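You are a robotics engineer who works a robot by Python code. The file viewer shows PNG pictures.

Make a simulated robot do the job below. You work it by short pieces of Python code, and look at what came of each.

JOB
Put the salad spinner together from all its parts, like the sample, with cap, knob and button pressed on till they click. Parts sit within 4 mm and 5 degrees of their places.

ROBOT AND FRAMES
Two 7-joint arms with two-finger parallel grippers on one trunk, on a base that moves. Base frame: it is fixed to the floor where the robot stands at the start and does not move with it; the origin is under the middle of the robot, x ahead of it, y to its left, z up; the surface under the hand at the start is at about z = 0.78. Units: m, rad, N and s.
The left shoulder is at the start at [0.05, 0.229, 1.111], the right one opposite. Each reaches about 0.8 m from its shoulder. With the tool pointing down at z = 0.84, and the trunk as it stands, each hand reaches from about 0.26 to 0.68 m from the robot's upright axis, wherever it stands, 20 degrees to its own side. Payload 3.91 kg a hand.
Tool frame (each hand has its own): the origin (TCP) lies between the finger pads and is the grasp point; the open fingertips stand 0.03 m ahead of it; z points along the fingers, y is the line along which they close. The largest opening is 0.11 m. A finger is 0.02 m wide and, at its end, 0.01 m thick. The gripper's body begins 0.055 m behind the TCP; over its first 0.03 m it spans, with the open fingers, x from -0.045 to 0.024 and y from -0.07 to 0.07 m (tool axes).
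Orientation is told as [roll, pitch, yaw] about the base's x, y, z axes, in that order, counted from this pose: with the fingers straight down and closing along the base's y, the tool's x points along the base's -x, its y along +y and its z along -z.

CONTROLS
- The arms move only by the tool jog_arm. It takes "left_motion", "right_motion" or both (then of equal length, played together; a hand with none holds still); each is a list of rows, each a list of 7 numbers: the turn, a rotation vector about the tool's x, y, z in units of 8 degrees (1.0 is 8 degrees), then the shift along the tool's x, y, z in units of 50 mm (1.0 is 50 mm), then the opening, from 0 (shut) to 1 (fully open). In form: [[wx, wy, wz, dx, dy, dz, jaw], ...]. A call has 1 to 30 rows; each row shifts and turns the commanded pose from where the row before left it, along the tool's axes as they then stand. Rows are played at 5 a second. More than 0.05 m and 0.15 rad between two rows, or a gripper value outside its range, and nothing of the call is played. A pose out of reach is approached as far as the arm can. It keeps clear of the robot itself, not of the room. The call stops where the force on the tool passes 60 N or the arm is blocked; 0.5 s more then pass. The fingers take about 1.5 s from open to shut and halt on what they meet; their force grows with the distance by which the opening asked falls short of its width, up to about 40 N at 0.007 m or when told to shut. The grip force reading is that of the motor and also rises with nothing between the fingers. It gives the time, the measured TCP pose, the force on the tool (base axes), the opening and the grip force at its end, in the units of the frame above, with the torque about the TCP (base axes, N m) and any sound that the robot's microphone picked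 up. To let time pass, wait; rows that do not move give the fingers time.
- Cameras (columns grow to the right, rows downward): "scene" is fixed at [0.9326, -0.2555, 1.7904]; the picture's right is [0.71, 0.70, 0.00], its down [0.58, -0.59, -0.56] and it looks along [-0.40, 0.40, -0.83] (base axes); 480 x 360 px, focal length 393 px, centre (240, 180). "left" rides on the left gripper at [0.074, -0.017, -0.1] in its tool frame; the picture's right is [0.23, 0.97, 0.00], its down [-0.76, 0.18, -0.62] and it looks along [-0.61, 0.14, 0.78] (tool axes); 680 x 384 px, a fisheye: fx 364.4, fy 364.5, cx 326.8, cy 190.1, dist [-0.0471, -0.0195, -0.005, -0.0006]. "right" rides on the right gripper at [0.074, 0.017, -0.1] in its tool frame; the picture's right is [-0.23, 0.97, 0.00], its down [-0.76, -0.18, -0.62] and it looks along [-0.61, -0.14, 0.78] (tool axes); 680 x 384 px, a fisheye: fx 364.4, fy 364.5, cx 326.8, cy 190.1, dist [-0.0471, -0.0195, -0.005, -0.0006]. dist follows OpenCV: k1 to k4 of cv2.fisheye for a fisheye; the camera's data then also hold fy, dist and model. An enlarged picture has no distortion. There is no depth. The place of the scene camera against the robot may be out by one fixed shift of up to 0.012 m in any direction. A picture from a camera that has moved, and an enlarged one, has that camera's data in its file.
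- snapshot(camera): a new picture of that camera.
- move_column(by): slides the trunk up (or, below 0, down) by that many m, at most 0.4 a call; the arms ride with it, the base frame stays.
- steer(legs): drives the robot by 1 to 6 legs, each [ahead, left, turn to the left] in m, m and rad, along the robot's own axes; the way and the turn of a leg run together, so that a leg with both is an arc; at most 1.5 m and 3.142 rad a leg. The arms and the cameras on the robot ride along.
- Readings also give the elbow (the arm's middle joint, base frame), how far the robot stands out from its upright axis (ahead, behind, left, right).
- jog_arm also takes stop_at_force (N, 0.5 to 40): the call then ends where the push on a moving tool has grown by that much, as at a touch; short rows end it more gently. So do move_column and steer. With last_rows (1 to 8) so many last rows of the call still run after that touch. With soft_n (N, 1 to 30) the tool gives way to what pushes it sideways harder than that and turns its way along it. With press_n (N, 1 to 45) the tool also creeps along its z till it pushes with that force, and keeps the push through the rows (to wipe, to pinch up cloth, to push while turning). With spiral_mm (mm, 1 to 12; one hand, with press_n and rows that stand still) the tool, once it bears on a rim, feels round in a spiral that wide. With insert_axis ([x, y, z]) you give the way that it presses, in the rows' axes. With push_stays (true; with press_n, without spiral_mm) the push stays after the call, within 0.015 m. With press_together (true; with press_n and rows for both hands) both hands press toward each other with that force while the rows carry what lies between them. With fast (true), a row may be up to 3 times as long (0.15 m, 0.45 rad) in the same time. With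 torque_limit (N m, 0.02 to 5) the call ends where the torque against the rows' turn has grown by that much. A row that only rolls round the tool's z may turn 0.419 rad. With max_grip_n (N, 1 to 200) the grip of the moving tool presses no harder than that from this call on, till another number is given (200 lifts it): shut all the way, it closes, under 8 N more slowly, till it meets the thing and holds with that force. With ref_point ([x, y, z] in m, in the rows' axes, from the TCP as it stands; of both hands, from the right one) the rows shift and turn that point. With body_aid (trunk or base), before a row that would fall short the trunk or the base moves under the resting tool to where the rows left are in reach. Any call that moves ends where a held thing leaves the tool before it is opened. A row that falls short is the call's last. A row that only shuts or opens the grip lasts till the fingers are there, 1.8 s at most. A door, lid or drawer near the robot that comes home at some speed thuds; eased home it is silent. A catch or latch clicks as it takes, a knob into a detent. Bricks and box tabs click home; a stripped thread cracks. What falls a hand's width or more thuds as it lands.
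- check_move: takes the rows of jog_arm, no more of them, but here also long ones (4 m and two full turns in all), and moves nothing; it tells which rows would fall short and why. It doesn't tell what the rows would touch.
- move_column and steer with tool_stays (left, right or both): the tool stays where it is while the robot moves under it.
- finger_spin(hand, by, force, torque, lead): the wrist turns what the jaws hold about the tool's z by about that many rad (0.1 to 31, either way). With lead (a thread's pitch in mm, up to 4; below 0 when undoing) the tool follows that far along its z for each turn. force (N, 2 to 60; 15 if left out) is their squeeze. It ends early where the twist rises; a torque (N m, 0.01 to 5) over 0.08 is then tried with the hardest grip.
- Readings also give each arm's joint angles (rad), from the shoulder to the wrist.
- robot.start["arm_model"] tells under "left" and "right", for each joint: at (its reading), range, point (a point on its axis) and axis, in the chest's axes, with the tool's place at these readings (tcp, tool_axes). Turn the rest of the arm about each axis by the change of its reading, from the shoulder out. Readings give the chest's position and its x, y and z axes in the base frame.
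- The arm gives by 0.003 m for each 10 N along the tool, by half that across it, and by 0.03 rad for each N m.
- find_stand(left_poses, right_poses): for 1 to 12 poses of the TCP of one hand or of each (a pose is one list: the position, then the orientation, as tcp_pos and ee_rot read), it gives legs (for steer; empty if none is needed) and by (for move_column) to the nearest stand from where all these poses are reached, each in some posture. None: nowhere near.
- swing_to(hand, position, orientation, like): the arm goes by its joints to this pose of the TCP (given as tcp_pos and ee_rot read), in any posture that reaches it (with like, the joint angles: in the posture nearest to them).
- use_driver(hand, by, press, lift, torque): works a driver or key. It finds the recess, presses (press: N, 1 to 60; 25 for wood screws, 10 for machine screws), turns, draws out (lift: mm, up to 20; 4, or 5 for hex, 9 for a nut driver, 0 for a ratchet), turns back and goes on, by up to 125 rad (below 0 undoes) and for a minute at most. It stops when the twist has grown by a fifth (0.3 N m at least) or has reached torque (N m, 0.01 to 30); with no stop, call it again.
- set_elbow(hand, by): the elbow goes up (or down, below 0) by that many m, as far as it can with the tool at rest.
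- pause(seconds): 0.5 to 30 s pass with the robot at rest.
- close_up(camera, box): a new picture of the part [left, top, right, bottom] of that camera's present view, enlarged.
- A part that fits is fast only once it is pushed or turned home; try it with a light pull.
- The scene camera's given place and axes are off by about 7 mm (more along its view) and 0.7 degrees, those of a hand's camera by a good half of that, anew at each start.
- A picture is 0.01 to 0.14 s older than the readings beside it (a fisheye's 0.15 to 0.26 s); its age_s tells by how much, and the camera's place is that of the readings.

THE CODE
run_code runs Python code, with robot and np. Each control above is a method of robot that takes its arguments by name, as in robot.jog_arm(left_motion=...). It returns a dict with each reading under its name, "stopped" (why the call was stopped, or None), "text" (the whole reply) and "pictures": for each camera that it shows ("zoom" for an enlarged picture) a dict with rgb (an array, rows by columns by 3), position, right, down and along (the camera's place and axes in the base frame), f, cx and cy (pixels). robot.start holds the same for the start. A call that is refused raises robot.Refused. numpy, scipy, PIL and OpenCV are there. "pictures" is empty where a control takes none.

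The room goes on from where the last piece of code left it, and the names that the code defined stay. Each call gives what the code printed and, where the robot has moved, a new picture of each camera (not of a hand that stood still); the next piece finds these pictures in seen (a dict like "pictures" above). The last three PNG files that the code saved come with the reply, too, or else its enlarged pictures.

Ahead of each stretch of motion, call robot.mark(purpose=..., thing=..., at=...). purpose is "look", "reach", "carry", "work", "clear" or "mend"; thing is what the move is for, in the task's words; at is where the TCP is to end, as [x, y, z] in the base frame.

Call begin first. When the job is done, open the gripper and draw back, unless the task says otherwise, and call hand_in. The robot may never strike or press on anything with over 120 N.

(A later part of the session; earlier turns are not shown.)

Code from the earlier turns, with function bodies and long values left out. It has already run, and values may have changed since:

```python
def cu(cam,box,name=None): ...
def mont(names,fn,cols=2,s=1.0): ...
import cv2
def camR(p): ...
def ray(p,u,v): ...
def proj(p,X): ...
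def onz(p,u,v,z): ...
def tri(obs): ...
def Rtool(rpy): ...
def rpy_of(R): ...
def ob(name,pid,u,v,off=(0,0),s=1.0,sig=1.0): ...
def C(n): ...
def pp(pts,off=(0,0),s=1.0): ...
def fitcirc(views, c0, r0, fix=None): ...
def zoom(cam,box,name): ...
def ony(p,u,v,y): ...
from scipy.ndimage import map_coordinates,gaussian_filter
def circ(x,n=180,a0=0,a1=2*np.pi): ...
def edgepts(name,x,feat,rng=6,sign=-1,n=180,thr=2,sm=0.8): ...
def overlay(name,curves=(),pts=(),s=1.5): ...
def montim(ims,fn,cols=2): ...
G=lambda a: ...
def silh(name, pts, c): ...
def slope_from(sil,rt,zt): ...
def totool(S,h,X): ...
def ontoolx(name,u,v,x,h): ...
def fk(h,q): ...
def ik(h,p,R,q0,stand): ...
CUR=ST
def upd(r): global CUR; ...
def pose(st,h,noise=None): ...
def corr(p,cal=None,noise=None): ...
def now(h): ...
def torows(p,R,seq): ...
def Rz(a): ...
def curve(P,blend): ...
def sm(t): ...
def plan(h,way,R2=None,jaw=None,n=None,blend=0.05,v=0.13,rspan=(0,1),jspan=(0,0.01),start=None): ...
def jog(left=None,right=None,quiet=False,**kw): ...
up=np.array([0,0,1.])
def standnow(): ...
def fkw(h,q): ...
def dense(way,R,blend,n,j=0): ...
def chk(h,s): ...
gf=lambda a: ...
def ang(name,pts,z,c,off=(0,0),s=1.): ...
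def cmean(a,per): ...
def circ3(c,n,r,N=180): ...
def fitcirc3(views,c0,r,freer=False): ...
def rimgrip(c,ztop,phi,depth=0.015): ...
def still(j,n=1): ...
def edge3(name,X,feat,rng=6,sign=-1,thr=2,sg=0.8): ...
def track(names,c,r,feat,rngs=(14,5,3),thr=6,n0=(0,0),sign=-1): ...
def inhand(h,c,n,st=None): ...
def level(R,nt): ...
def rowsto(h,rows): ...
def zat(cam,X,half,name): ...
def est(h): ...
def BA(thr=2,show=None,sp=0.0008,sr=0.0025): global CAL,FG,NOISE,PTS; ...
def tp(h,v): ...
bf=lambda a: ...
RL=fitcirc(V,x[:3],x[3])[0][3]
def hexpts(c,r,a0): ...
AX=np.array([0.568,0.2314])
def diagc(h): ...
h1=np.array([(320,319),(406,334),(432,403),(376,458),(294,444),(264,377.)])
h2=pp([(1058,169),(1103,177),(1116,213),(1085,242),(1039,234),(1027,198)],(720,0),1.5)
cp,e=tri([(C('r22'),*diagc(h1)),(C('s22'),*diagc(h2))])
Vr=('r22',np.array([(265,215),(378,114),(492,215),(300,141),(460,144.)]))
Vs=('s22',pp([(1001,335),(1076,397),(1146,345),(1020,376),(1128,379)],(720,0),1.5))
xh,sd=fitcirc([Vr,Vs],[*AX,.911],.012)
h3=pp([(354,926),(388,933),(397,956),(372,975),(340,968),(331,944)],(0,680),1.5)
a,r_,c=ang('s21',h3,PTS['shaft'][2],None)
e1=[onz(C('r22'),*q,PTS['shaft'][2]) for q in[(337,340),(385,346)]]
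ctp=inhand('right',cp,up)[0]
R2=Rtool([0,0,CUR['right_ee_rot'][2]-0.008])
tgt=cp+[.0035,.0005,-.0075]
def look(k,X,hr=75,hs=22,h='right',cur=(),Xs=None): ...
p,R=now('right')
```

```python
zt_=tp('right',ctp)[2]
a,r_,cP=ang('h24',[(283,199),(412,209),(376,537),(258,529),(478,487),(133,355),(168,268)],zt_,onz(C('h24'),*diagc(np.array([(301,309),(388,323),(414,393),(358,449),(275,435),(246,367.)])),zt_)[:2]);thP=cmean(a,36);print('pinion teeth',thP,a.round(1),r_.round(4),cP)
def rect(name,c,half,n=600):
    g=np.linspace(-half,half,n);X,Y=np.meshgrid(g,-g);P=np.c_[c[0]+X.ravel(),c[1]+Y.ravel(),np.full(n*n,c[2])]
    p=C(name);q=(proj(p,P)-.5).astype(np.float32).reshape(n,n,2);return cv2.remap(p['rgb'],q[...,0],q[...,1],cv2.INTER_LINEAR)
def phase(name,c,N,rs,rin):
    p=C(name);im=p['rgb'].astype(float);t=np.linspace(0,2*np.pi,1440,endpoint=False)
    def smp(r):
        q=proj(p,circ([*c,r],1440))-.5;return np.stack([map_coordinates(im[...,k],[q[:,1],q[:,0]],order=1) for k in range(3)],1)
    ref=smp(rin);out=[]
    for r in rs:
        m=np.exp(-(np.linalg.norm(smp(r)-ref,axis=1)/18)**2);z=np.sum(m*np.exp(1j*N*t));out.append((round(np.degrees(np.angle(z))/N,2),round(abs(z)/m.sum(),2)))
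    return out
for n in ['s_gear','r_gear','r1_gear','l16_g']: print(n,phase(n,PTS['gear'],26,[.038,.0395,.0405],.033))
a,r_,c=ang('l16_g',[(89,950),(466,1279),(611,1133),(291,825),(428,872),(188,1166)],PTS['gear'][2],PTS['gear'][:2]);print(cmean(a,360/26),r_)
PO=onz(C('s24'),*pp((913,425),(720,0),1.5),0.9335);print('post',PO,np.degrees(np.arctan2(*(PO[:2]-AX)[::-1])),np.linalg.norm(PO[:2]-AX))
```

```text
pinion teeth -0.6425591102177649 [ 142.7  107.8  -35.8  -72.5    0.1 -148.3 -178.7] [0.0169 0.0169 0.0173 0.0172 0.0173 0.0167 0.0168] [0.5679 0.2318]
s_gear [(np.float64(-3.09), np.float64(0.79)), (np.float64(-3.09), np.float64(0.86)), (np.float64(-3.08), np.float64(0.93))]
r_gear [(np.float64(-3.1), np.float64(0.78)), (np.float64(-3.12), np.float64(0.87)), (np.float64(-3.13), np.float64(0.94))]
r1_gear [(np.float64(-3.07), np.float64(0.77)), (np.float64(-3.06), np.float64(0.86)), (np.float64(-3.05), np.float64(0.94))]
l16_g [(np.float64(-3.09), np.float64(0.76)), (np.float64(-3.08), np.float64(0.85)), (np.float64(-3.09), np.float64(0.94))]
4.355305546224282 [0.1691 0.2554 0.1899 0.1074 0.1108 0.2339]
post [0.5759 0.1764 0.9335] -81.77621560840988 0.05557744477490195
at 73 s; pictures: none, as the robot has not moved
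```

```python
p,R=now('right')
robot.mark(purpose='clear',thing='small gear',at=list(map(float,p+[0,0,.04])))
r=jog(None,[[0,0,0,0,0,-0.001/.05,0.045/.11]]+still(0.045,1))
GE=PTS['gear'][:2].copy();Rg=Rtool([0,0,np.radians(45.37-90)])
robot.mark(purpose='reach',thing='big gear',at=[float(GE[0]),float(GE[1]),0.812])
p,R=now('right')
Rm=plan('right',[np.r_[p[:2],.99],[.665,.045,.985],np.r_[GE,.89],np.r_[GE,.84]],Rg,n=17,blend=[.02,.06,.04],jaw=0.102,jspan=(.2,.7),rspan=(.2,.9))
print(chk('right',rowsto('right',Rm)))
r=jog(None,Rm)
look(25,PTS['gear'],hr=115,Xs=np.r_[(AX+PO[:2])/2,.925],hs=25,cur=[PTS['gear'],PTS['pin'],PO])
```

```text
t: 73.8 | right_tcp_pos: [0.568, 0.2328, 0.9437] | right_ee_rot: [0.001, -0.006, -0.638] | right_wrist_force: [-0.8, -0.4, -0.5] | right_torque: [0.0, -0.01, -0.03] | right_finger_gap: 0.0452 | right_grip_force: 0.1 | right_joint angles: [1.541, 0.162, -1.71, 1.864, -1.646, 1.445, -0.873] | right_elbow: [0.5633, -0.0651, 1.1713] | right joints allow a turn about the tool's z of: [3.84, -2.094] | chest position: [0.2276, 0.2227, 1.1846] | stops so far: 1
every row is in reach
t: 77.6 | right_tcp_pos: [0.6798, 0.0145, 0.8374] | right_ee_rot: [0.0, 0.001, -0.783] | right_wrist_force: [-0.3, 0.1, -0.8] | right_torque: [-0.02, -0.01, 0.03] | right_finger_gap: 0.102 | right_grip_force: 0.1 | right_joint angles: [1.365, 0.651, -1.785, 1.618, -1.758, 1.243, -1.426] | right_elbow: [0.4961, -0.2047, 1.129] | right joints allow a turn about the tool's z of: [4.538, -1.571] | chest position: [0.2276, 0.2227, 1.1843] | stops so far: 1
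at 78 s; pictures: scene, right, k25.png
```

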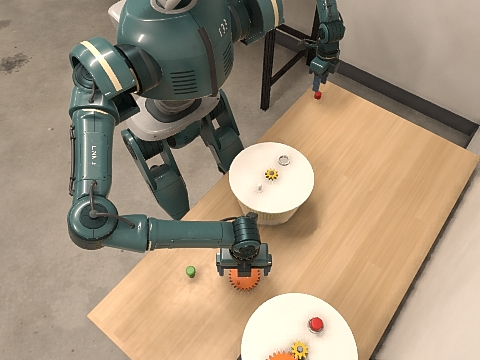

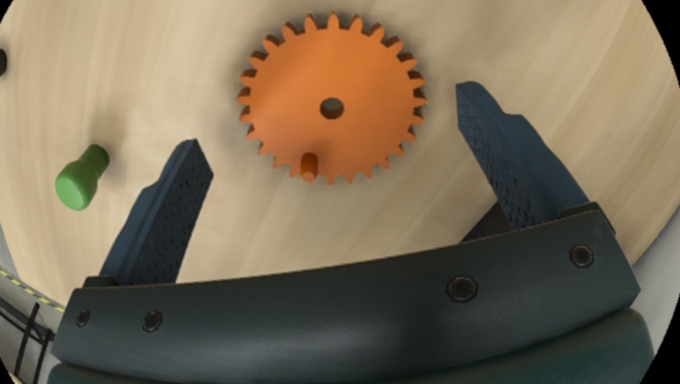

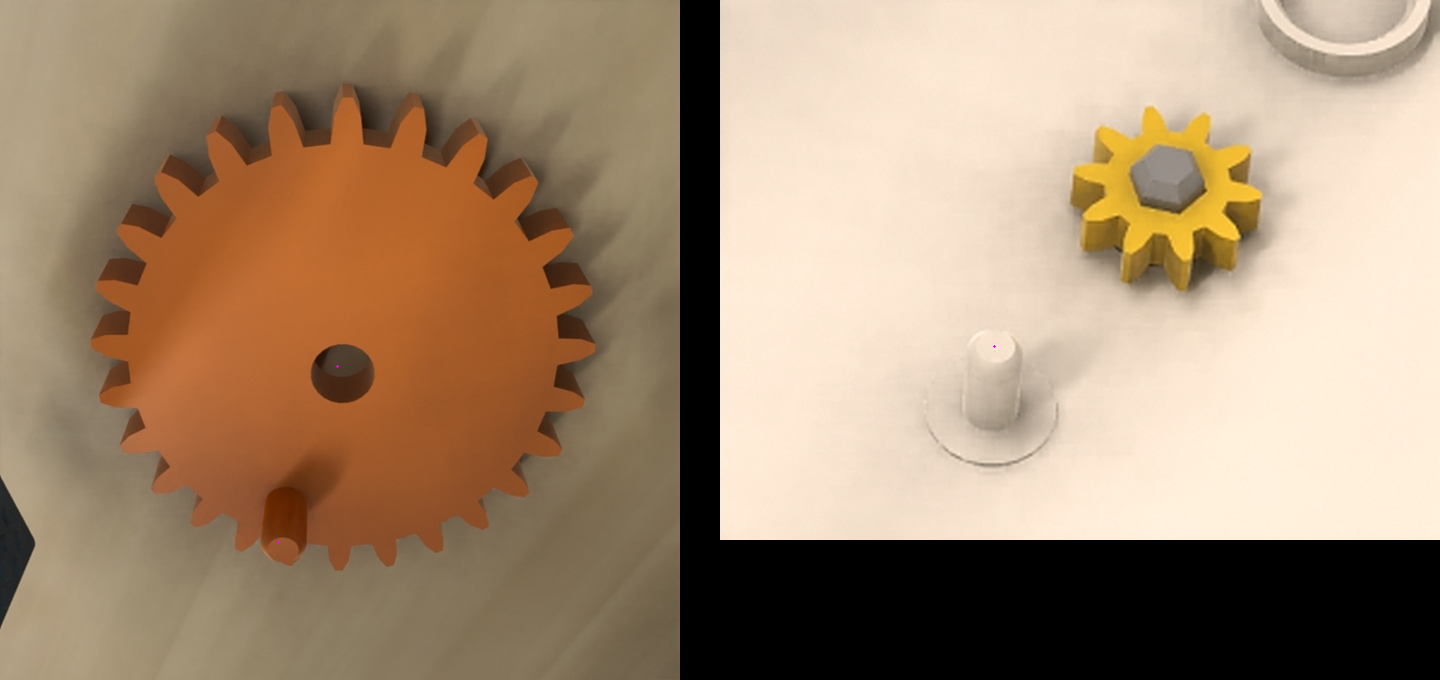

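```python
ob('h25','gear',342.5,374);ob('h25','pin',283.5,550.5)
BA(show=['gear','pin']);print(inhand('right',PTS['gear'],up))
cP=onz(C('s25'),*pp((1166.5,183.5),(720,0),1.5),0.9215);print(cP,phase('s25',cP,10,[.014,.015,.016],.0098))
GE=PTS['gear'][:2].copy()
r=jog(None,plan('right',[np.r_[GE,0.825],np.r_[GE,0.812]],Rg,n=6,blend=.005,jaw=0.095,jspan=(0,.8),start=est('right')),stop_at_force=5)
zat('right',PTS['gear'],125,'r26')
montim([overlay('r26',[tp('right',[0,0,.0217])],s=1)],'o25.png',1)
```

```text
s14_f ('F', 'left', 1, 1) [-3.5 -3.7]
46.9 {'scene': array([ 0.0011,  0.0003,  0.0116, -0.0086, -0.0005, -0.0014]), 'left': array([-0.0015, -0.0008, -0.001 , -0.0097,  0.01  ,  0.0064]), 'right': array([-0.0002,  0.0011,  0.01  , -0.0024, -0.0011,  0.0006])} [0.0097 0.0009 0.0282 0.7806]
gear [0.6802 0.0163 0.7911]
pin [ 0.6855 -0.011   0.805 ]
{(3, 'right'): array([ 0.1,  1. , -0.1,  1.1, -0.2, -0. ]), (8, 'left'): array([ 0.8, -0.1,  1.2,  0.5, -3.3, -0.6]), (11, 'left'): array([ 0.1, -0.2,  0.1, -0.1, -0.1, -0. ]), (17, 'left'): array([-1.4, -0.6, -0.9,  1.6,  2.1, -0.4]), (18, 'left'): array([-0.2,  0.8,  0.3,  0.2,  0.1, -0.1]), (20, 'left'): array([-0.1,  0.5,  0.1,  0.5,  0.4,  0.4]), (26, 'right'): array([ 0.7, -1.2,  0.5, -0.5, -0.3, -0. ]), (27, 'right'): array([-0.5, -0.6, -0. , -0.1,  0.1, -0. ]), (33, 'right'): array([-1.1,  0.4, -0.6,  0.3,  0.3, -0.2])}
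(array([-0.0001,  0.0021,  0.0457]), array([ 0.0014, -0.    , -1.    ]))
[0.5687 0.2313 0.9215] [(np.float64(-0.49), np.float64(0.75)), (np.float64(-0.32), np.float64(0.82)), (np.float64(-0.3), np.float64(0.91))]
t: 79.3 | right_tcp_pos: [0.6795, 0.0154, 0.8134] | right_ee_rot: [0.001, 0.003, -0.774] | right_wrist_force: [-0.7, -0.3, -0.8] | right_torque: [0.01, 0.0, -0.03] | right_finger_gap: 0.0946 | right_grip_force: 0.1 | right_joint angles: [1.321, 0.623, -1.799, 1.569, -1.784, 1.201, -1.44] | right_elbow: [0.4984, -0.195, 1.1166] | right joints allow a turn about the tool's z of: [4.538, -1.571] | chest position: [0.2276, 0.2227, 1.1843] | stops so far: 1
at 79 s; pictures: scene, right, o25.png
```

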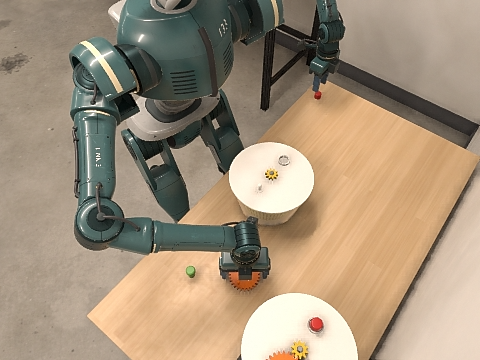

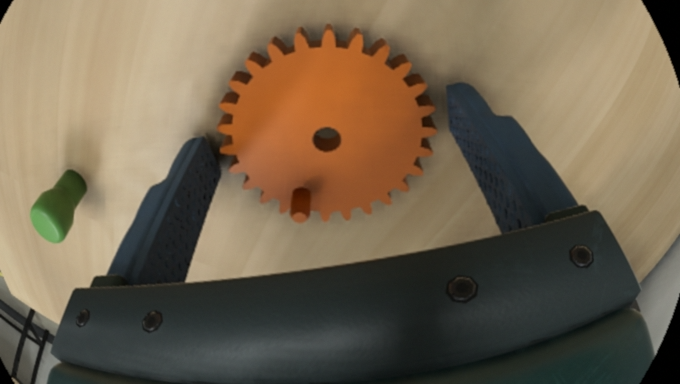

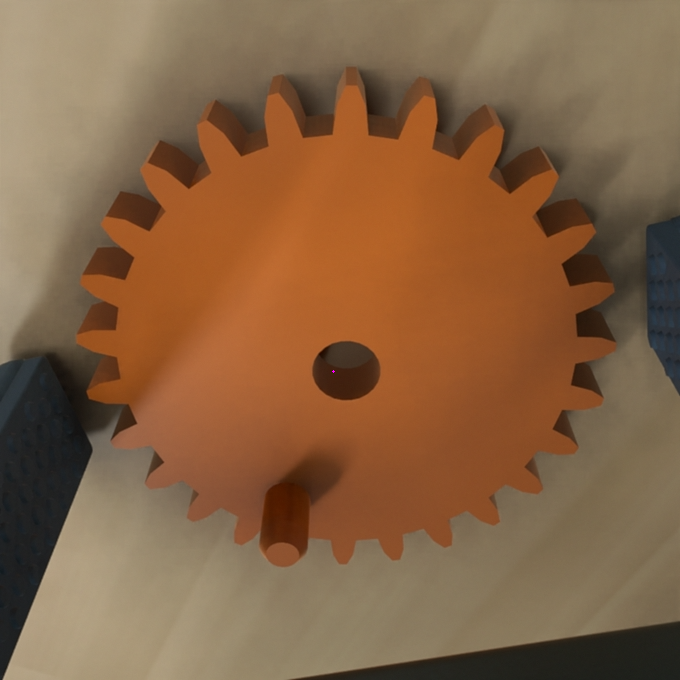

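```python
ob('r26','gear',346.5,371);ob('r26','pin',283.5,554.5)
r=jog(None,still(0))
assert 0.077<CUR['right_finger_gap']<0.086
Rg2=Rz(np.radians(7.4))@Rg
robot.mark(purpose='carry',thing='big gear',at=[float(PO[0]),float(PO[1]),0.944])
p,R=now('right');zg_g=p[2]
Rm=plan('right',[p+[0,0,.06],[.67,.035,.99],np.r_[PO[:2],.99],np.r_[PO[:2],.974]],Rg2,n=15,blend=[.03,.06,.016],rspan=(.2,.9))
r=jog(None,Rm)
look(27,tp('right',[0.012,0,.025]),hr=125,hs=28,cur=[PO],Xs=np.r_[PO[:2]*.8+AX*.2,.94])
```

```text
t: 80.5 | right_tcp_pos: [0.6799, 0.0158, 0.8135] | right_ee_rot: [0.001, 0.004, -0.776] | right_wrist_force: [0.0, -0.2, 0.6] | right_mean force: [0.07, 0.01, -0.09] | right_torque: [-0.02, -0.01, 0.02] | right_finger_gap: 0.0812 | right_grip_force: 39.4 | right_joint angles: [1.319, 0.623, -1.798, 1.567, -1.784, 1.201, -1.436] | right_elbow: [0.4997, -0.1995, 1.1152] | right joints allow a turn about the tool's z of: [4.538, -1.571] | chest position: [0.2276, 0.2227, 1.1843] | stops so far: 1
t: 83.9 | right_tcp_pos: [0.5753, 0.178, 0.9734] | right_ee_rot: [-0.002, -0.001, -0.653] | right_wrist_force: [0.7, -0.2, 0.1] | right_torque: [-0.02, 0.01, -0.01] | right_finger_gap: 0.0812 | right_grip_force: 40.1 | right_joint angles: [1.578, 0.349, -1.653, 1.974, -1.597, 1.494, -0.942] | right_elbow: [0.5474, -0.123, 1.1855] | right joints allow a turn about the tool's z of: [3.84, -1.92] | chest position: [0.2272, 0.222, 1.1863] | stops so far: 1
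at 84 s; pictures: scene, right, k27.png
```

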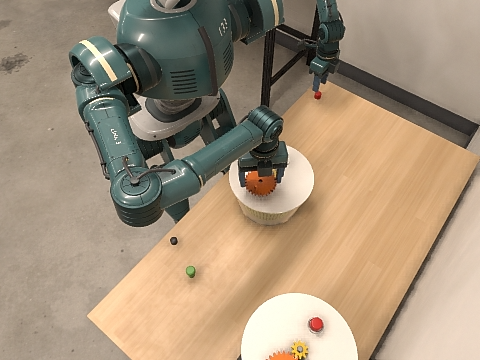

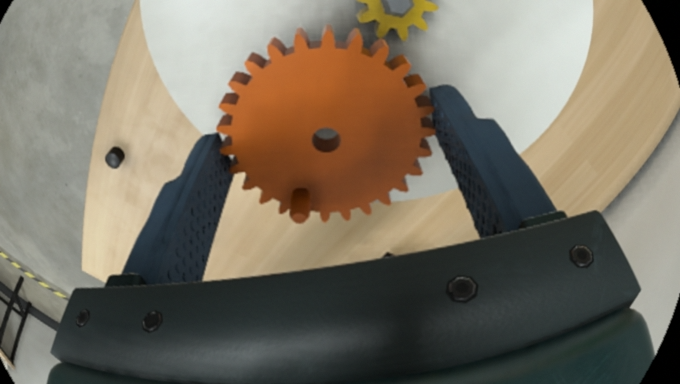

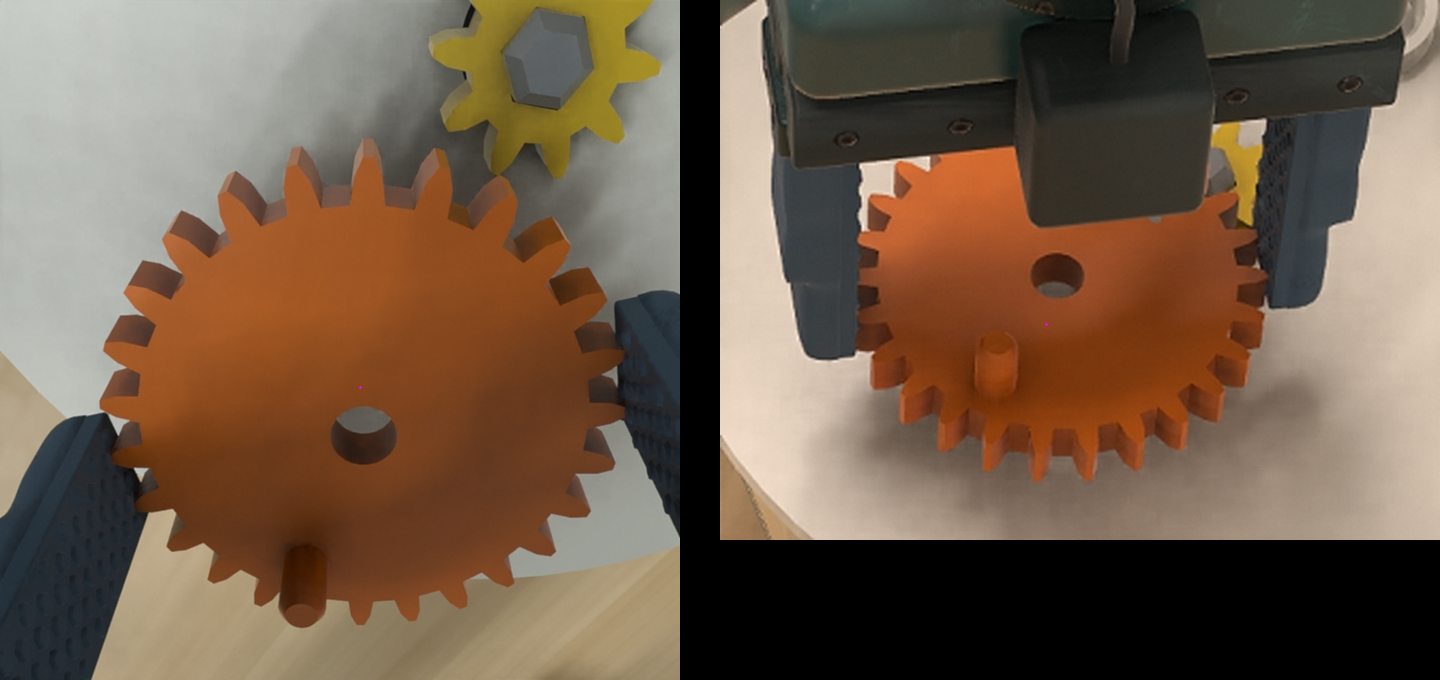

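```python
ob('h27','shaft2',550.5,57.5);ob('s25','shaft2',1167.5,164.5,(720,0),1.5)
ob('h24','shaft2',329.5,410.5,sig=2)
ob('h27','g27',364,435.5);ob('s27','g27',1057.5,276,(720,0),1.5,.6)
ob('h27','p27',302,615.5);ob('s27','p27',997,343,(720,0),1.5)
BA(show=['shaft2','shaft','g27','p27','lpost','lhole','lring'])
g=PTS['g27'];print(inhand('right',g,up))
zl=PTS['shaft2'][2]-0.016
xh,_=fitcirc([Vs],[*AX,zl],.012,{2:zl,3:.012});print('lid hole',xh)
PO=onz(C('s25'),*pp((994.5,346.5),(720,0),1.5),zl+0.0227);print('post',PO,np.linalg.norm(PO[:2]-xh[:2]))
print('washer',fitcirc([('s25',pp([(924,408),(992,463),(1058,411),(945,447),(1040,447)],(720,0),1.5))],PO,.012,{2:zl+.001}))
print('gear phase',phase('h27',g,26,[.038,.0395,.0405],.033))
cP=np.r_[PTS['shaft2'][:2],PTS['shaft2'][2]-.005];print('pinion phase',phase('s25',cP,10,[.014,.015,.016],.0098))
al=np.degrees(np.arctan2(*(PO[:2]-cP[:2])[::-1]));dth=(-0.35-al+18)%36-18
want=(al+180-dth*10/26+360/52+360/52)%(360/26)-360/52;print(al,dth,'wanted gear phase',want,'offset',PO-g)
```

```text
s14_f ('F', 'left', 1, 1) [-3.5 -3.6]
50.5 {'scene': array([ 0.0011,  0.0002,  0.0117, -0.0087, -0.0005, -0.0015]), 'left': array([-0.0015, -0.0009, -0.0009, -0.0098,  0.01  ,  0.0063]), 'right': array([-0.0002,  0.001 ,  0.0101, -0.0024, -0.0011,  0.0007])} [0.0097 0.0009 0.0283 0.7806]
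shaft2 [0.5675 0.2321 0.9256]
shaft [0.5683 0.2315 0.9271]
g27 [0.577  0.1772 0.9513]
p27 [0.5854 0.1506 0.9653]
lpost [0.8102 0.5914 0.8152]
lhole [0.7817 0.6385 0.7926]
lring [0.7499 0.6899 0.7992]
{(17, 'left'): array([-1.4, -0.6, -0.8,  1.6,  2.1, -0.4]), (18, 'left'): array([-0.2,  0.8,  0.3,  0.2,  0.1, -0.1]), (20, 'left'): array([-0. ,  0.5,  0.1,  0.5,  0.4,  0.4]), (26, 'right'): array([ 0.7, -1.2,  0.5, -0.5, -0.3, -0. ]), (27, 'right'): array([-0.4, -0.6,  0. , -0.1,  0.1, -0. ]), (31, 'right'): array([-0.6,  0.7, -0.6,  0. ,  0. , -0. ]), (33, 'right'): array([-1. ,  0.3, -0.5,  0.3,  0.3, -0.2]), (34, 'right'): array([-0.9, -0.2, -0.3,  0. ,  0. , -0. ]), (36, 'right'): array([ 1.2, -0.2,  0.1,  0. , -0.1, -0.2])}
(array([-0.0007, -0.0001,  0.0222]), array([-0.0011, -0.0019, -1.    ]))
lid hole [0.5676 0.2325 0.9096 0.012 ]
post [0.5753 0.1772 0.9323] 0.05580410617967982
washer (array([0.5748, 0.1783, 0.9106, 0.0122]), np.float64(0.04))
gear phase [(np.float64(3.79), np.float64(0.69)), (np.float64(3.78), np.float64(0.82)), (np.float64(3.81), np.float64(0.91))]
pinion phase [(np.float64(-0.18), np.float64(0.68)), (np.float64(-0.17), np.float64(0.76)), (np.float64(-0.04), np.float64(0.81))]
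-81.81711507811936 9.467115078119363 wanted gear phase 4.541686814911646 offset [-0.0016  0.     -0.019 ]
at 84 s; pictures: none, as the robot has not moved
```

```python
p,R=est('right');ctg=inhand('right',g,up)[0]
R2=Rz(np.radians(0.72))@R;off=-R2@ctg;PO=np.array([.5752,.1776,.9323])
r=jog(None,plan('right',[np.r_[PO[:2],.946]+off,np.r_[PO[:2],.9345]+off],R2,n=8,blend=.003,rspan=(0,.4),start=est('right')),stop_at_force=4)
look(28,tp('right',[0.018,0.012,.025]),hr=95,hs=28,cur=[PO],Xs=np.r_[PO[:2]*.7+AX*.3,.93]);print(tp('right',ctg))
```

```text
t: 85.8 | right_tcp_pos: [0.5756, 0.1792, 0.9552] | right_ee_rot: [0.001, -0.002, -0.636] | right_wrist_force: [-0.1, -1.3, -0.4] | right_torque: [-0.03, 0.02, -0.03] | right_finger_gap: 0.0812 | right_grip_force: 40.5 | right_joint angles: [1.548, 0.344, -1.681, 1.969, -1.637, 1.471, -0.955] | right_elbow: [0.5506, -0.1226, 1.1778] | right joints allow a turn about the tool's z of: [4.014, -1.92] | chest position: [0.2272, 0.222, 1.1863] | stops so far: 1
[0.5761 0.1787 0.933 ]
at 86 s; pictures: scene, right, k28.png
```

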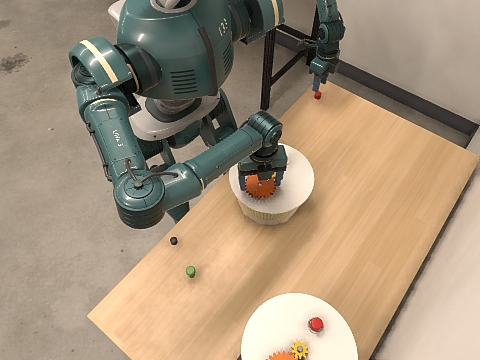

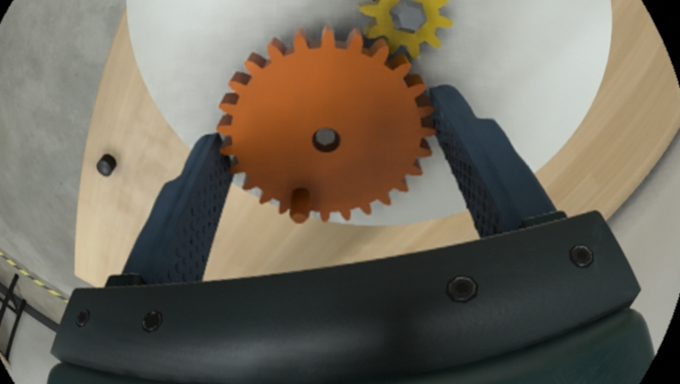

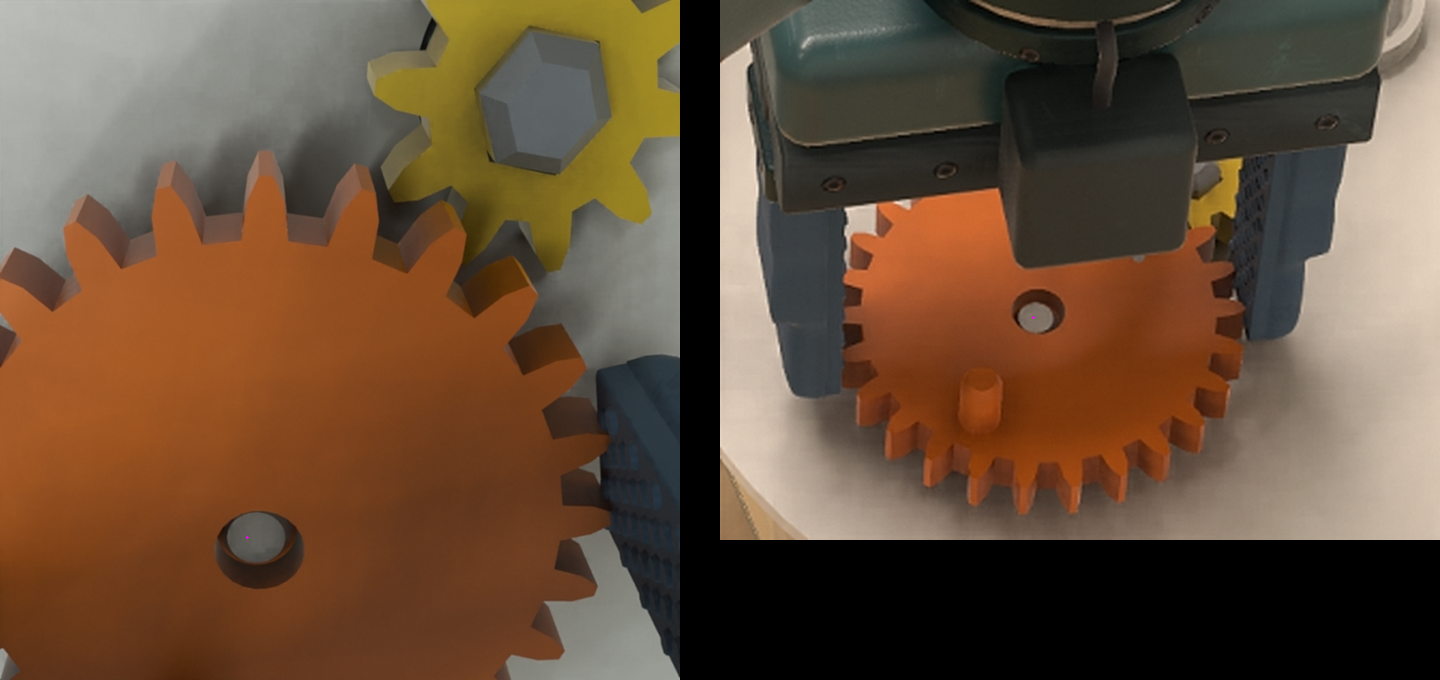

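```python
p,R=now('right')
r=jog(None,plan('right',[p+[0,-0.0002,-0.0155]],n=8),stop_at_force=5)
look(29,tp('right',[0.018,0.012,.025]),hr=95,hs=28,cur=[PO],Xs=np.r_[PO[:2]*.7+AX*.3,.925]);print(tp('right',ctg))
```

```text
t: 88.1 | right_tcp_pos: [0.5755, 0.1788, 0.9426] | right_ee_rot: [0.003, -0.002, -0.636] | right_wrist_force: [0.3, 0.7, -0.4] | right_torque: [-0.01, 0.01, 0.02] | right_finger_gap: 0.0812 | right_grip_force: 39.9 | right_joint angles: [1.525, 0.342, -1.702, 1.965, -1.667, 1.454, -0.955] | right_elbow: [0.5497, -0.1201, 1.1704] | right joints allow a turn about the tool's z of: [4.014, -1.92] | chest position: [0.2272, 0.222, 1.1863] | stops so far: 1 | stopped in row 8 (right hand): the force on the tool changed by as much as was asked; the commanded pose now lies on the row's line, as far along as the tool got
[0.5761 0.1783 0.9204]
at 88 s; pictures: scene, right, k29.png
```

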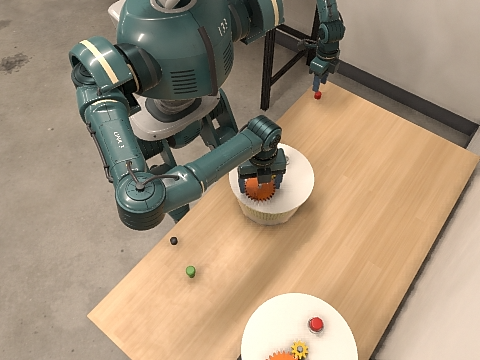

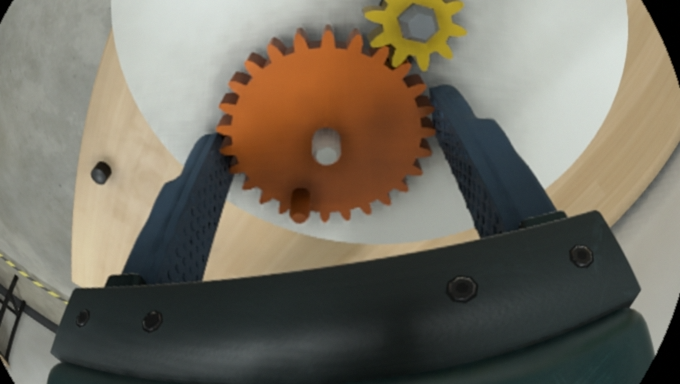

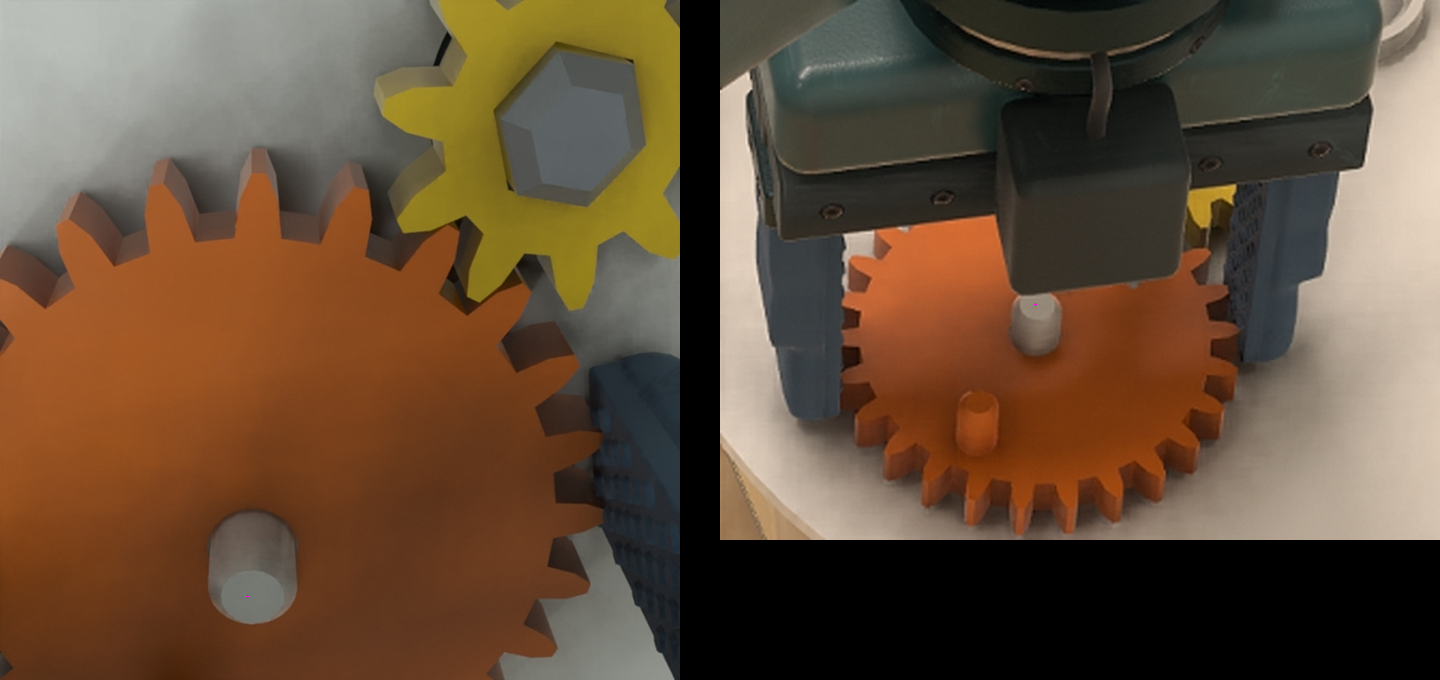

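```python
ob('h29','shaft2',578,133,sig=1.5);ob('h29','post2',253,597);ob('s25','post2',994.5,346.5,(720,0),1.5)
zat('right',tp('right',[-.02,-.016,.012]),45,'h29p')
p,R=now('right');CP=PTS['cap'][:2].copy();Rc=Rtool([0,0,-0.64])
robot.mark(purpose='clear',thing='big gear',at=list(map(float,p+[0,0,.04])))
r=jog(None,still(0.095))
p,R=now('right')
robot.mark(purpose='reach',thing='cap',at=[float(CP[0]),float(CP[1]),0.8125])
Rm=plan('right',[np.r_[p[:2],.992],[.53,.03,.985],np.r_[CP,.89],np.r_[CP,.842]],Rc,n=17,blend=[.02,.05,.04],jaw=0.036,jspan=(.25,.75))
c_=chk('right',rowsto('right',Rm)+[(np.r_[CP,.8125],Rc,0),(np.r_[CP,.86],Rc,0),([.53,.03,.985],Rc,0),([.575,.177,.98],Rc,0),([.575,.177,.95],Rc,0)]);print(c_)
assert c_.startswith('every')
r=jog(None,Rm)
zat('right',PTS['cap'],50,'h30');zat('scene',np.r_[PO[:2],.925],25,'s30')
montim([overlay('h30',[PTS['cap']],s=1),overlay('s30',[PO],s=1.5),overlay('h29p',s=1)],'o26.png',2)
```

```text
t: 88.7 | right_tcp_pos: [0.5755, 0.1788, 0.9426] | right_ee_rot: [0.003, -0.002, -0.636] | right_wrist_force: [0.9, -0.4, 0.5] | right_mean force: [0.23, -0.06, 0.02] | right_torque: [-0.02, -0.01, 0.02] | right_finger_gap: 0.0951 | right_grip_force: 0.0 | right_joint angles: [1.525, 0.342, -1.702, 1.965, -1.669, 1.452, -0.955] | right_elbow: [0.5497, -0.1201, 1.1704] | right joints allow a turn about the tool's z of: [4.014, -1.92] | chest position: [0.2272, 0.222, 1.1863] | stops so far: 1
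every row is in reach
t: 92.6 | right_tcp_pos: [0.4725, -0.0516, 0.8439] | right_ee_rot: [-0.006, 0.002, -0.644] | right_wrist_force: [0.8, -0.2, -0.8] | right_torque: [0.02, 0.04, -0.02] | right_finger_gap: 0.0362 | right_grip_force: 0.1 | right_joint angles: [1.262, 1.222, -1.902, 2.368, -2.11, 1.239, -1.319] | right_elbow: [0.3546, -0.3018, 1.1436] | right joints allow a turn about the tool's z of: [4.363, -1.745] | chest position: [0.2272, 0.222, 1.1867] | stops so far: 1
at 93 s; pictures: scene, right, o26.png
```

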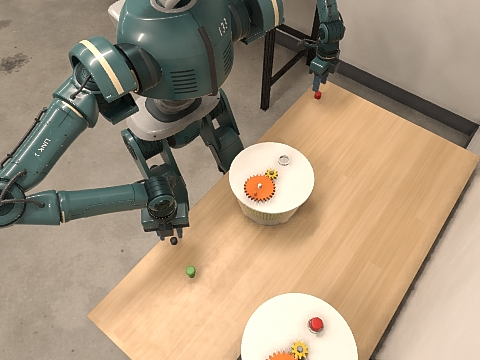

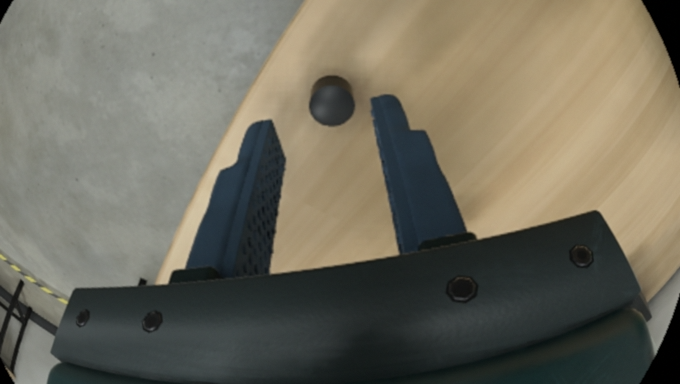

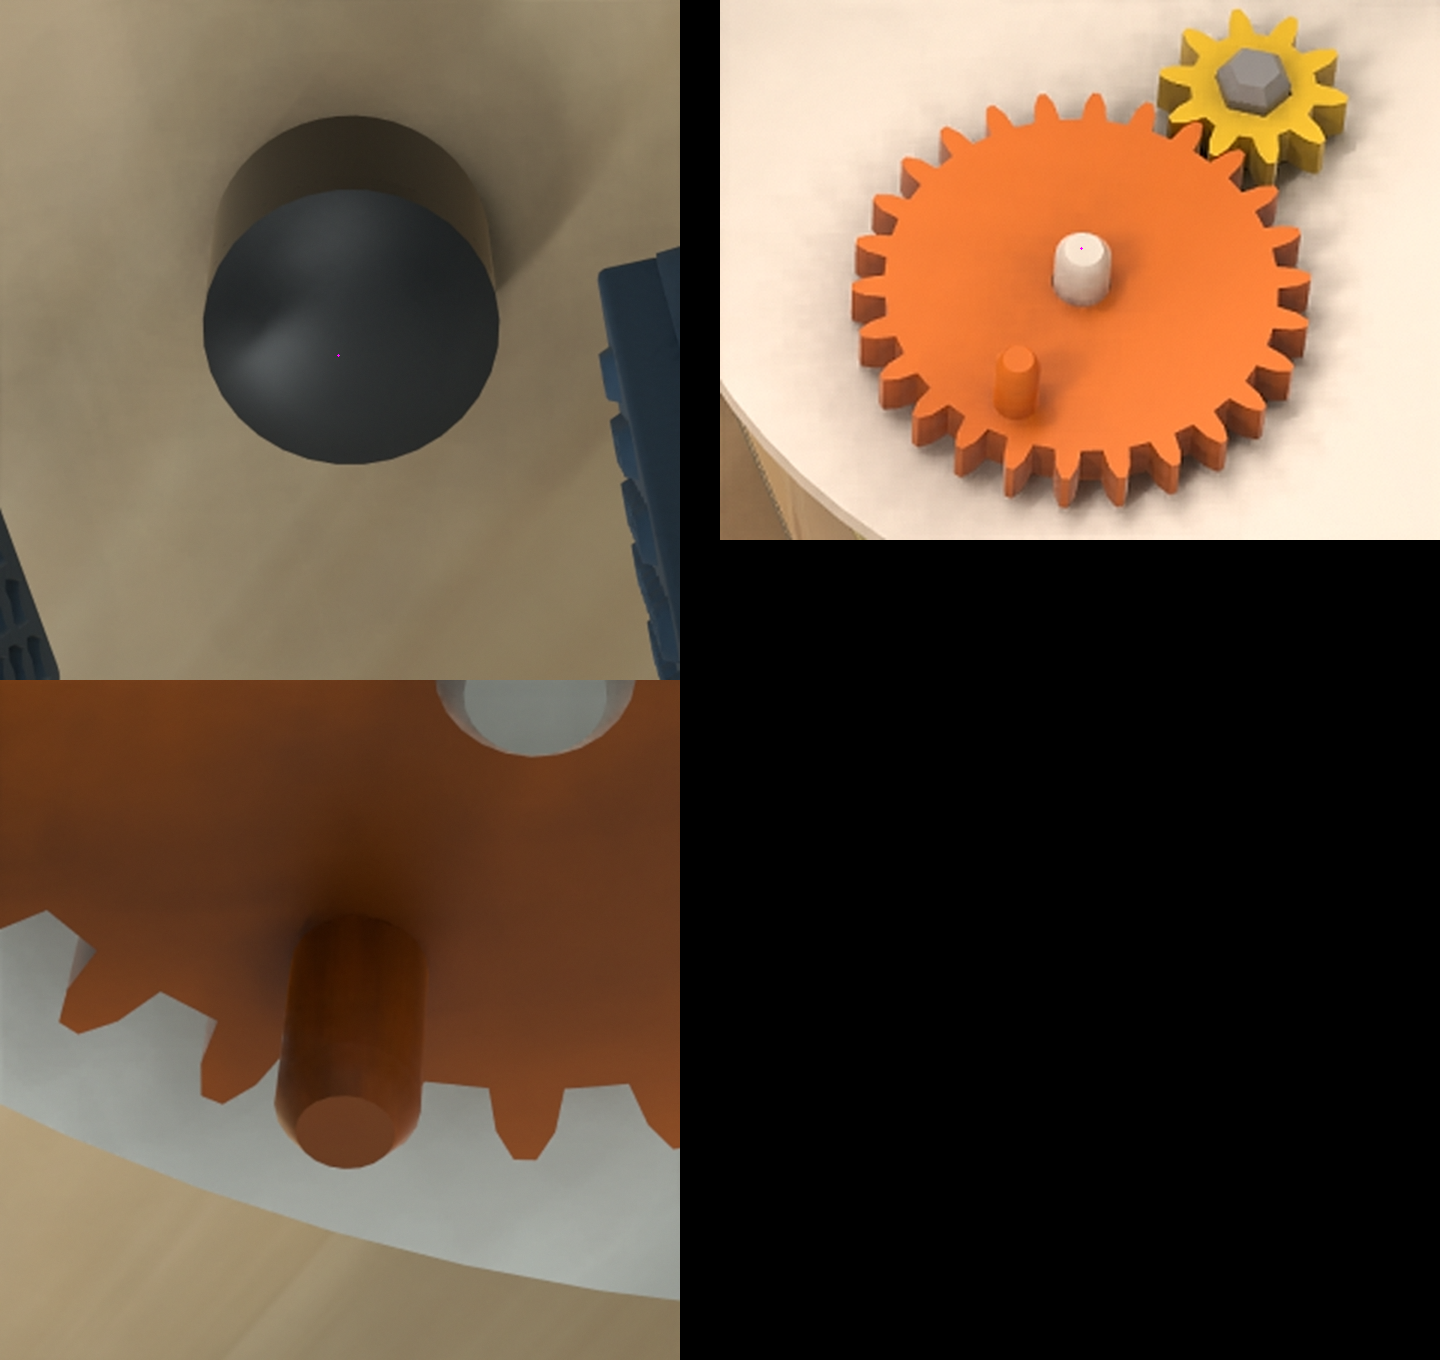

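```python
ob('h30','cap',351.5,329,sig=2);ob('h29p','pin2',345.5,1132,(0,680),sig=2);ob('s30','pin2',1019,359,(720,0),1.5);ob('s30','post2',1083.5,249.5,(720,0),1.5)
BA(show=['cap','post2','pin2','shaft2']);print(inhand('right',PTS['cap'],up))
xc,_=fitcirc([('h30',np.array([(203.5,327),(351,189),(499.5,324),(351,464.5)]))],PTS['cap'],.01,{2:PTS['cap'][2]});print(xc)
print('base',fitcirc([('h30',np.array([(351,115.),(280,133),(425,135)]))],xc[:3],xc[3],{0:xc[0],1:xc[1],3:xc[3]}))
CP=PTS['cap'][:2].copy()
r=jog(None,plan('right',[np.r_[CP,0.827],np.r_[CP,0.812]],Rc,n=6,blend=.005,jaw=0.031,jspan=(0,.8),start=est('right')),stop_at_force=5)
zat('right',PTS['cap'],60,'r31')
montim([overlay('r31',[circ([*tp('right',[0,0,.0187]),xc[3]],40)],s=1)],'o27.png',1)
```

```text
s14_f ('F', 'left', 1, 1) [-3.5 -3.6]
54.5 {'scene': array([ 0.001 ,  0.0001,  0.0119, -0.0088, -0.0004, -0.0015]), 'left': array([-0.0015, -0.0009, -0.0008, -0.0099,  0.01  ,  0.0064]), 'right': array([-0.0002,  0.001 ,  0.0101, -0.0025, -0.001 ,  0.0009])} [0.0097 0.0008 0.0283 0.7805]
cap [ 0.4746 -0.051   0.7932]
post2 [0.5754 0.1779 0.9319]
pin2 [0.5844 0.1513 0.9355]
shaft2 [0.5678 0.232  0.9261]
{(20, 'left'): array([-0.1,  0.6,  0.1,  0.5,  0.5,  0.4]), (26, 'right'): array([ 0.7, -1.1,  0.5, -0.4, -0.3, -0. ]), (27, 'right'): array([-0.4, -0.5, -0. , -0.1,  0.1, -0. ]), (31, 'right'): array([-0.3,  0.5, -0.4,  0.1,  0. , -0. ]), (33, 'right'): array([-1. ,  0.5, -0.6,  0.3,  0.3, -0.2]), (34, 'right'): array([-0.8, -0.1, -0.4,  0.1,  0. , -0.2]), (36, 'right'): array([ 1.4, -0.3,  0.6,  0.2, -0.5, -0.9]), (38, 'right'): array([-0.3, -0.1, -0.5, -0.1,  0.1,  0.6]), (40, 'right'): array([ 0.3, -1.4,  0.5, -0.3, -0.1, -0. ])}
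(array([-0.0003,  0.003 ,  0.0511]), array([ 0.0018, -0.0062, -1.    ]))
[ 0.4746 -0.051   0.7932  0.0101]
base (array([ 0.4746, -0.051 ,  0.7357,  0.0101]), np.float64(1.9))
t: 94.5 | right_tcp_pos: [0.4751, -0.0486, 0.8111] | right_ee_rot: [0.002, 0.003, -0.631] | right_wrist_force: [0.2, 0.6, -0.6] | right_torque: [0.01, -0.01, 0.04] | right_finger_gap: 0.0299 | right_grip_force: 0.1 | right_joint angles: [1.222, 1.168, -1.965, 2.292, -2.187, 1.155, -1.3] | right_elbow: [0.3648, -0.2984, 1.1332] | right joints allow a turn about the tool's z of: [4.363, -1.92] | chest position: [0.2272, 0.222, 1.1867] | stops so far: 1
at 94 s; pictures: scene, right, o27.png
```

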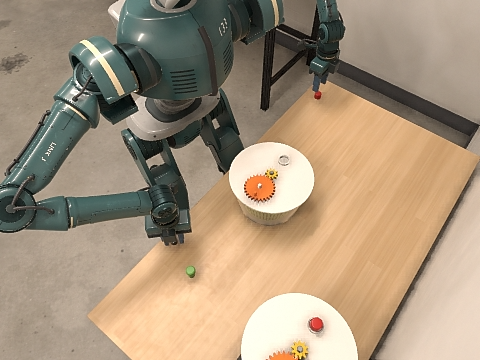

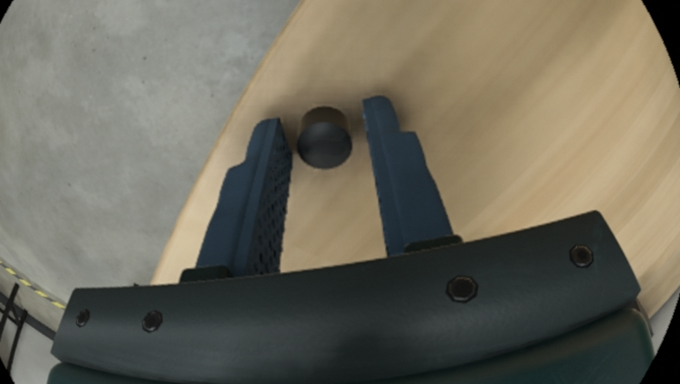

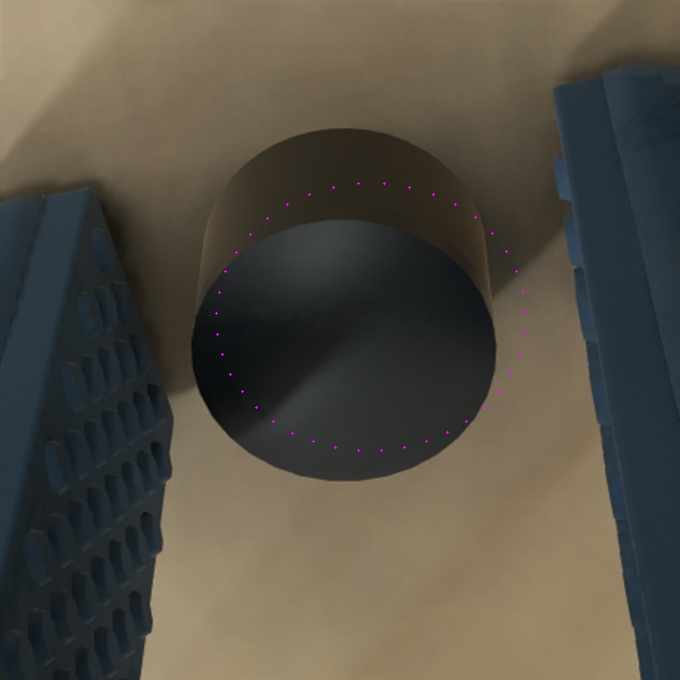

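```python
r=jog(None,still(0))
assert 0.016<CUR['right_finger_gap']<0.022
PO=PTS['post2'].copy()
robot.mark(purpose='carry',thing='cap',at=[float(PO[0]),float(PO[1]),0.952])
p,R=now('right');zg_c=p[2];Rc=Rtool([0,0,-0.64]);off=-Rc@np.array([-.0015,0,0])
Rm=plan('right',[p+[0,0,.06],[.51,-.01,.988],np.r_[PO[:2],.988]+off,np.r_[PO[:2],.971]+off],Rc,n=16,blend=[.03,.06,.017],rspan=(.2,.9))
r=jog(None,Rm)
look(32,tp('right',[0.0,0,.03]),hr=125,hs=22,cur=[PO,PTS['pin2'],PTS['shaft2']],Xs=np.r_[PO[:2],.935])
```

```text
t: 95.0 | right_tcp_pos: [0.4752, -0.0485, 0.811] | right_ee_rot: [0.002, 0.001, -0.643] | right_wrist_force: [0.3, 0.3, 0.5] | right_mean force: [0.07, 0.15, 0.21] | right_torque: [0.01, 0.01, 0.01] | right_finger_gap: 0.019 | right_grip_force: 39.8 | right_joint angles: [1.22, 1.168, -1.963, 2.292, -2.187, 1.155, -1.292] | right_elbow: [0.3648, -0.2984, 1.1332] | right joints allow a turn about the tool's z of: [4.363, -1.92] | chest position: [0.2272, 0.222, 1.1867] | stops so far: 1
t: 98.6 | right_tcp_pos: [0.5731, 0.1789, 0.9722] | right_ee_rot: [0.0, 0.0, -0.637] | right_wrist_force: [0.2, -0.2, -0.2] | right_torque: [-0.02, 0.0, 0.02] | right_finger_gap: 0.019 | right_grip_force: 39.6 | right_joint angles: [1.569, 0.349, -1.655, 1.984, -1.606, 1.494, -0.949] | right_elbow: [0.5491, -0.1165, 1.183] | right joints allow a turn about the tool's z of: [4.014, -1.92] | chest position: [0.2264, 0.2224, 1.1862] | stops so far: 1
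at 99 s; pictures: scene, right, k32.png
```

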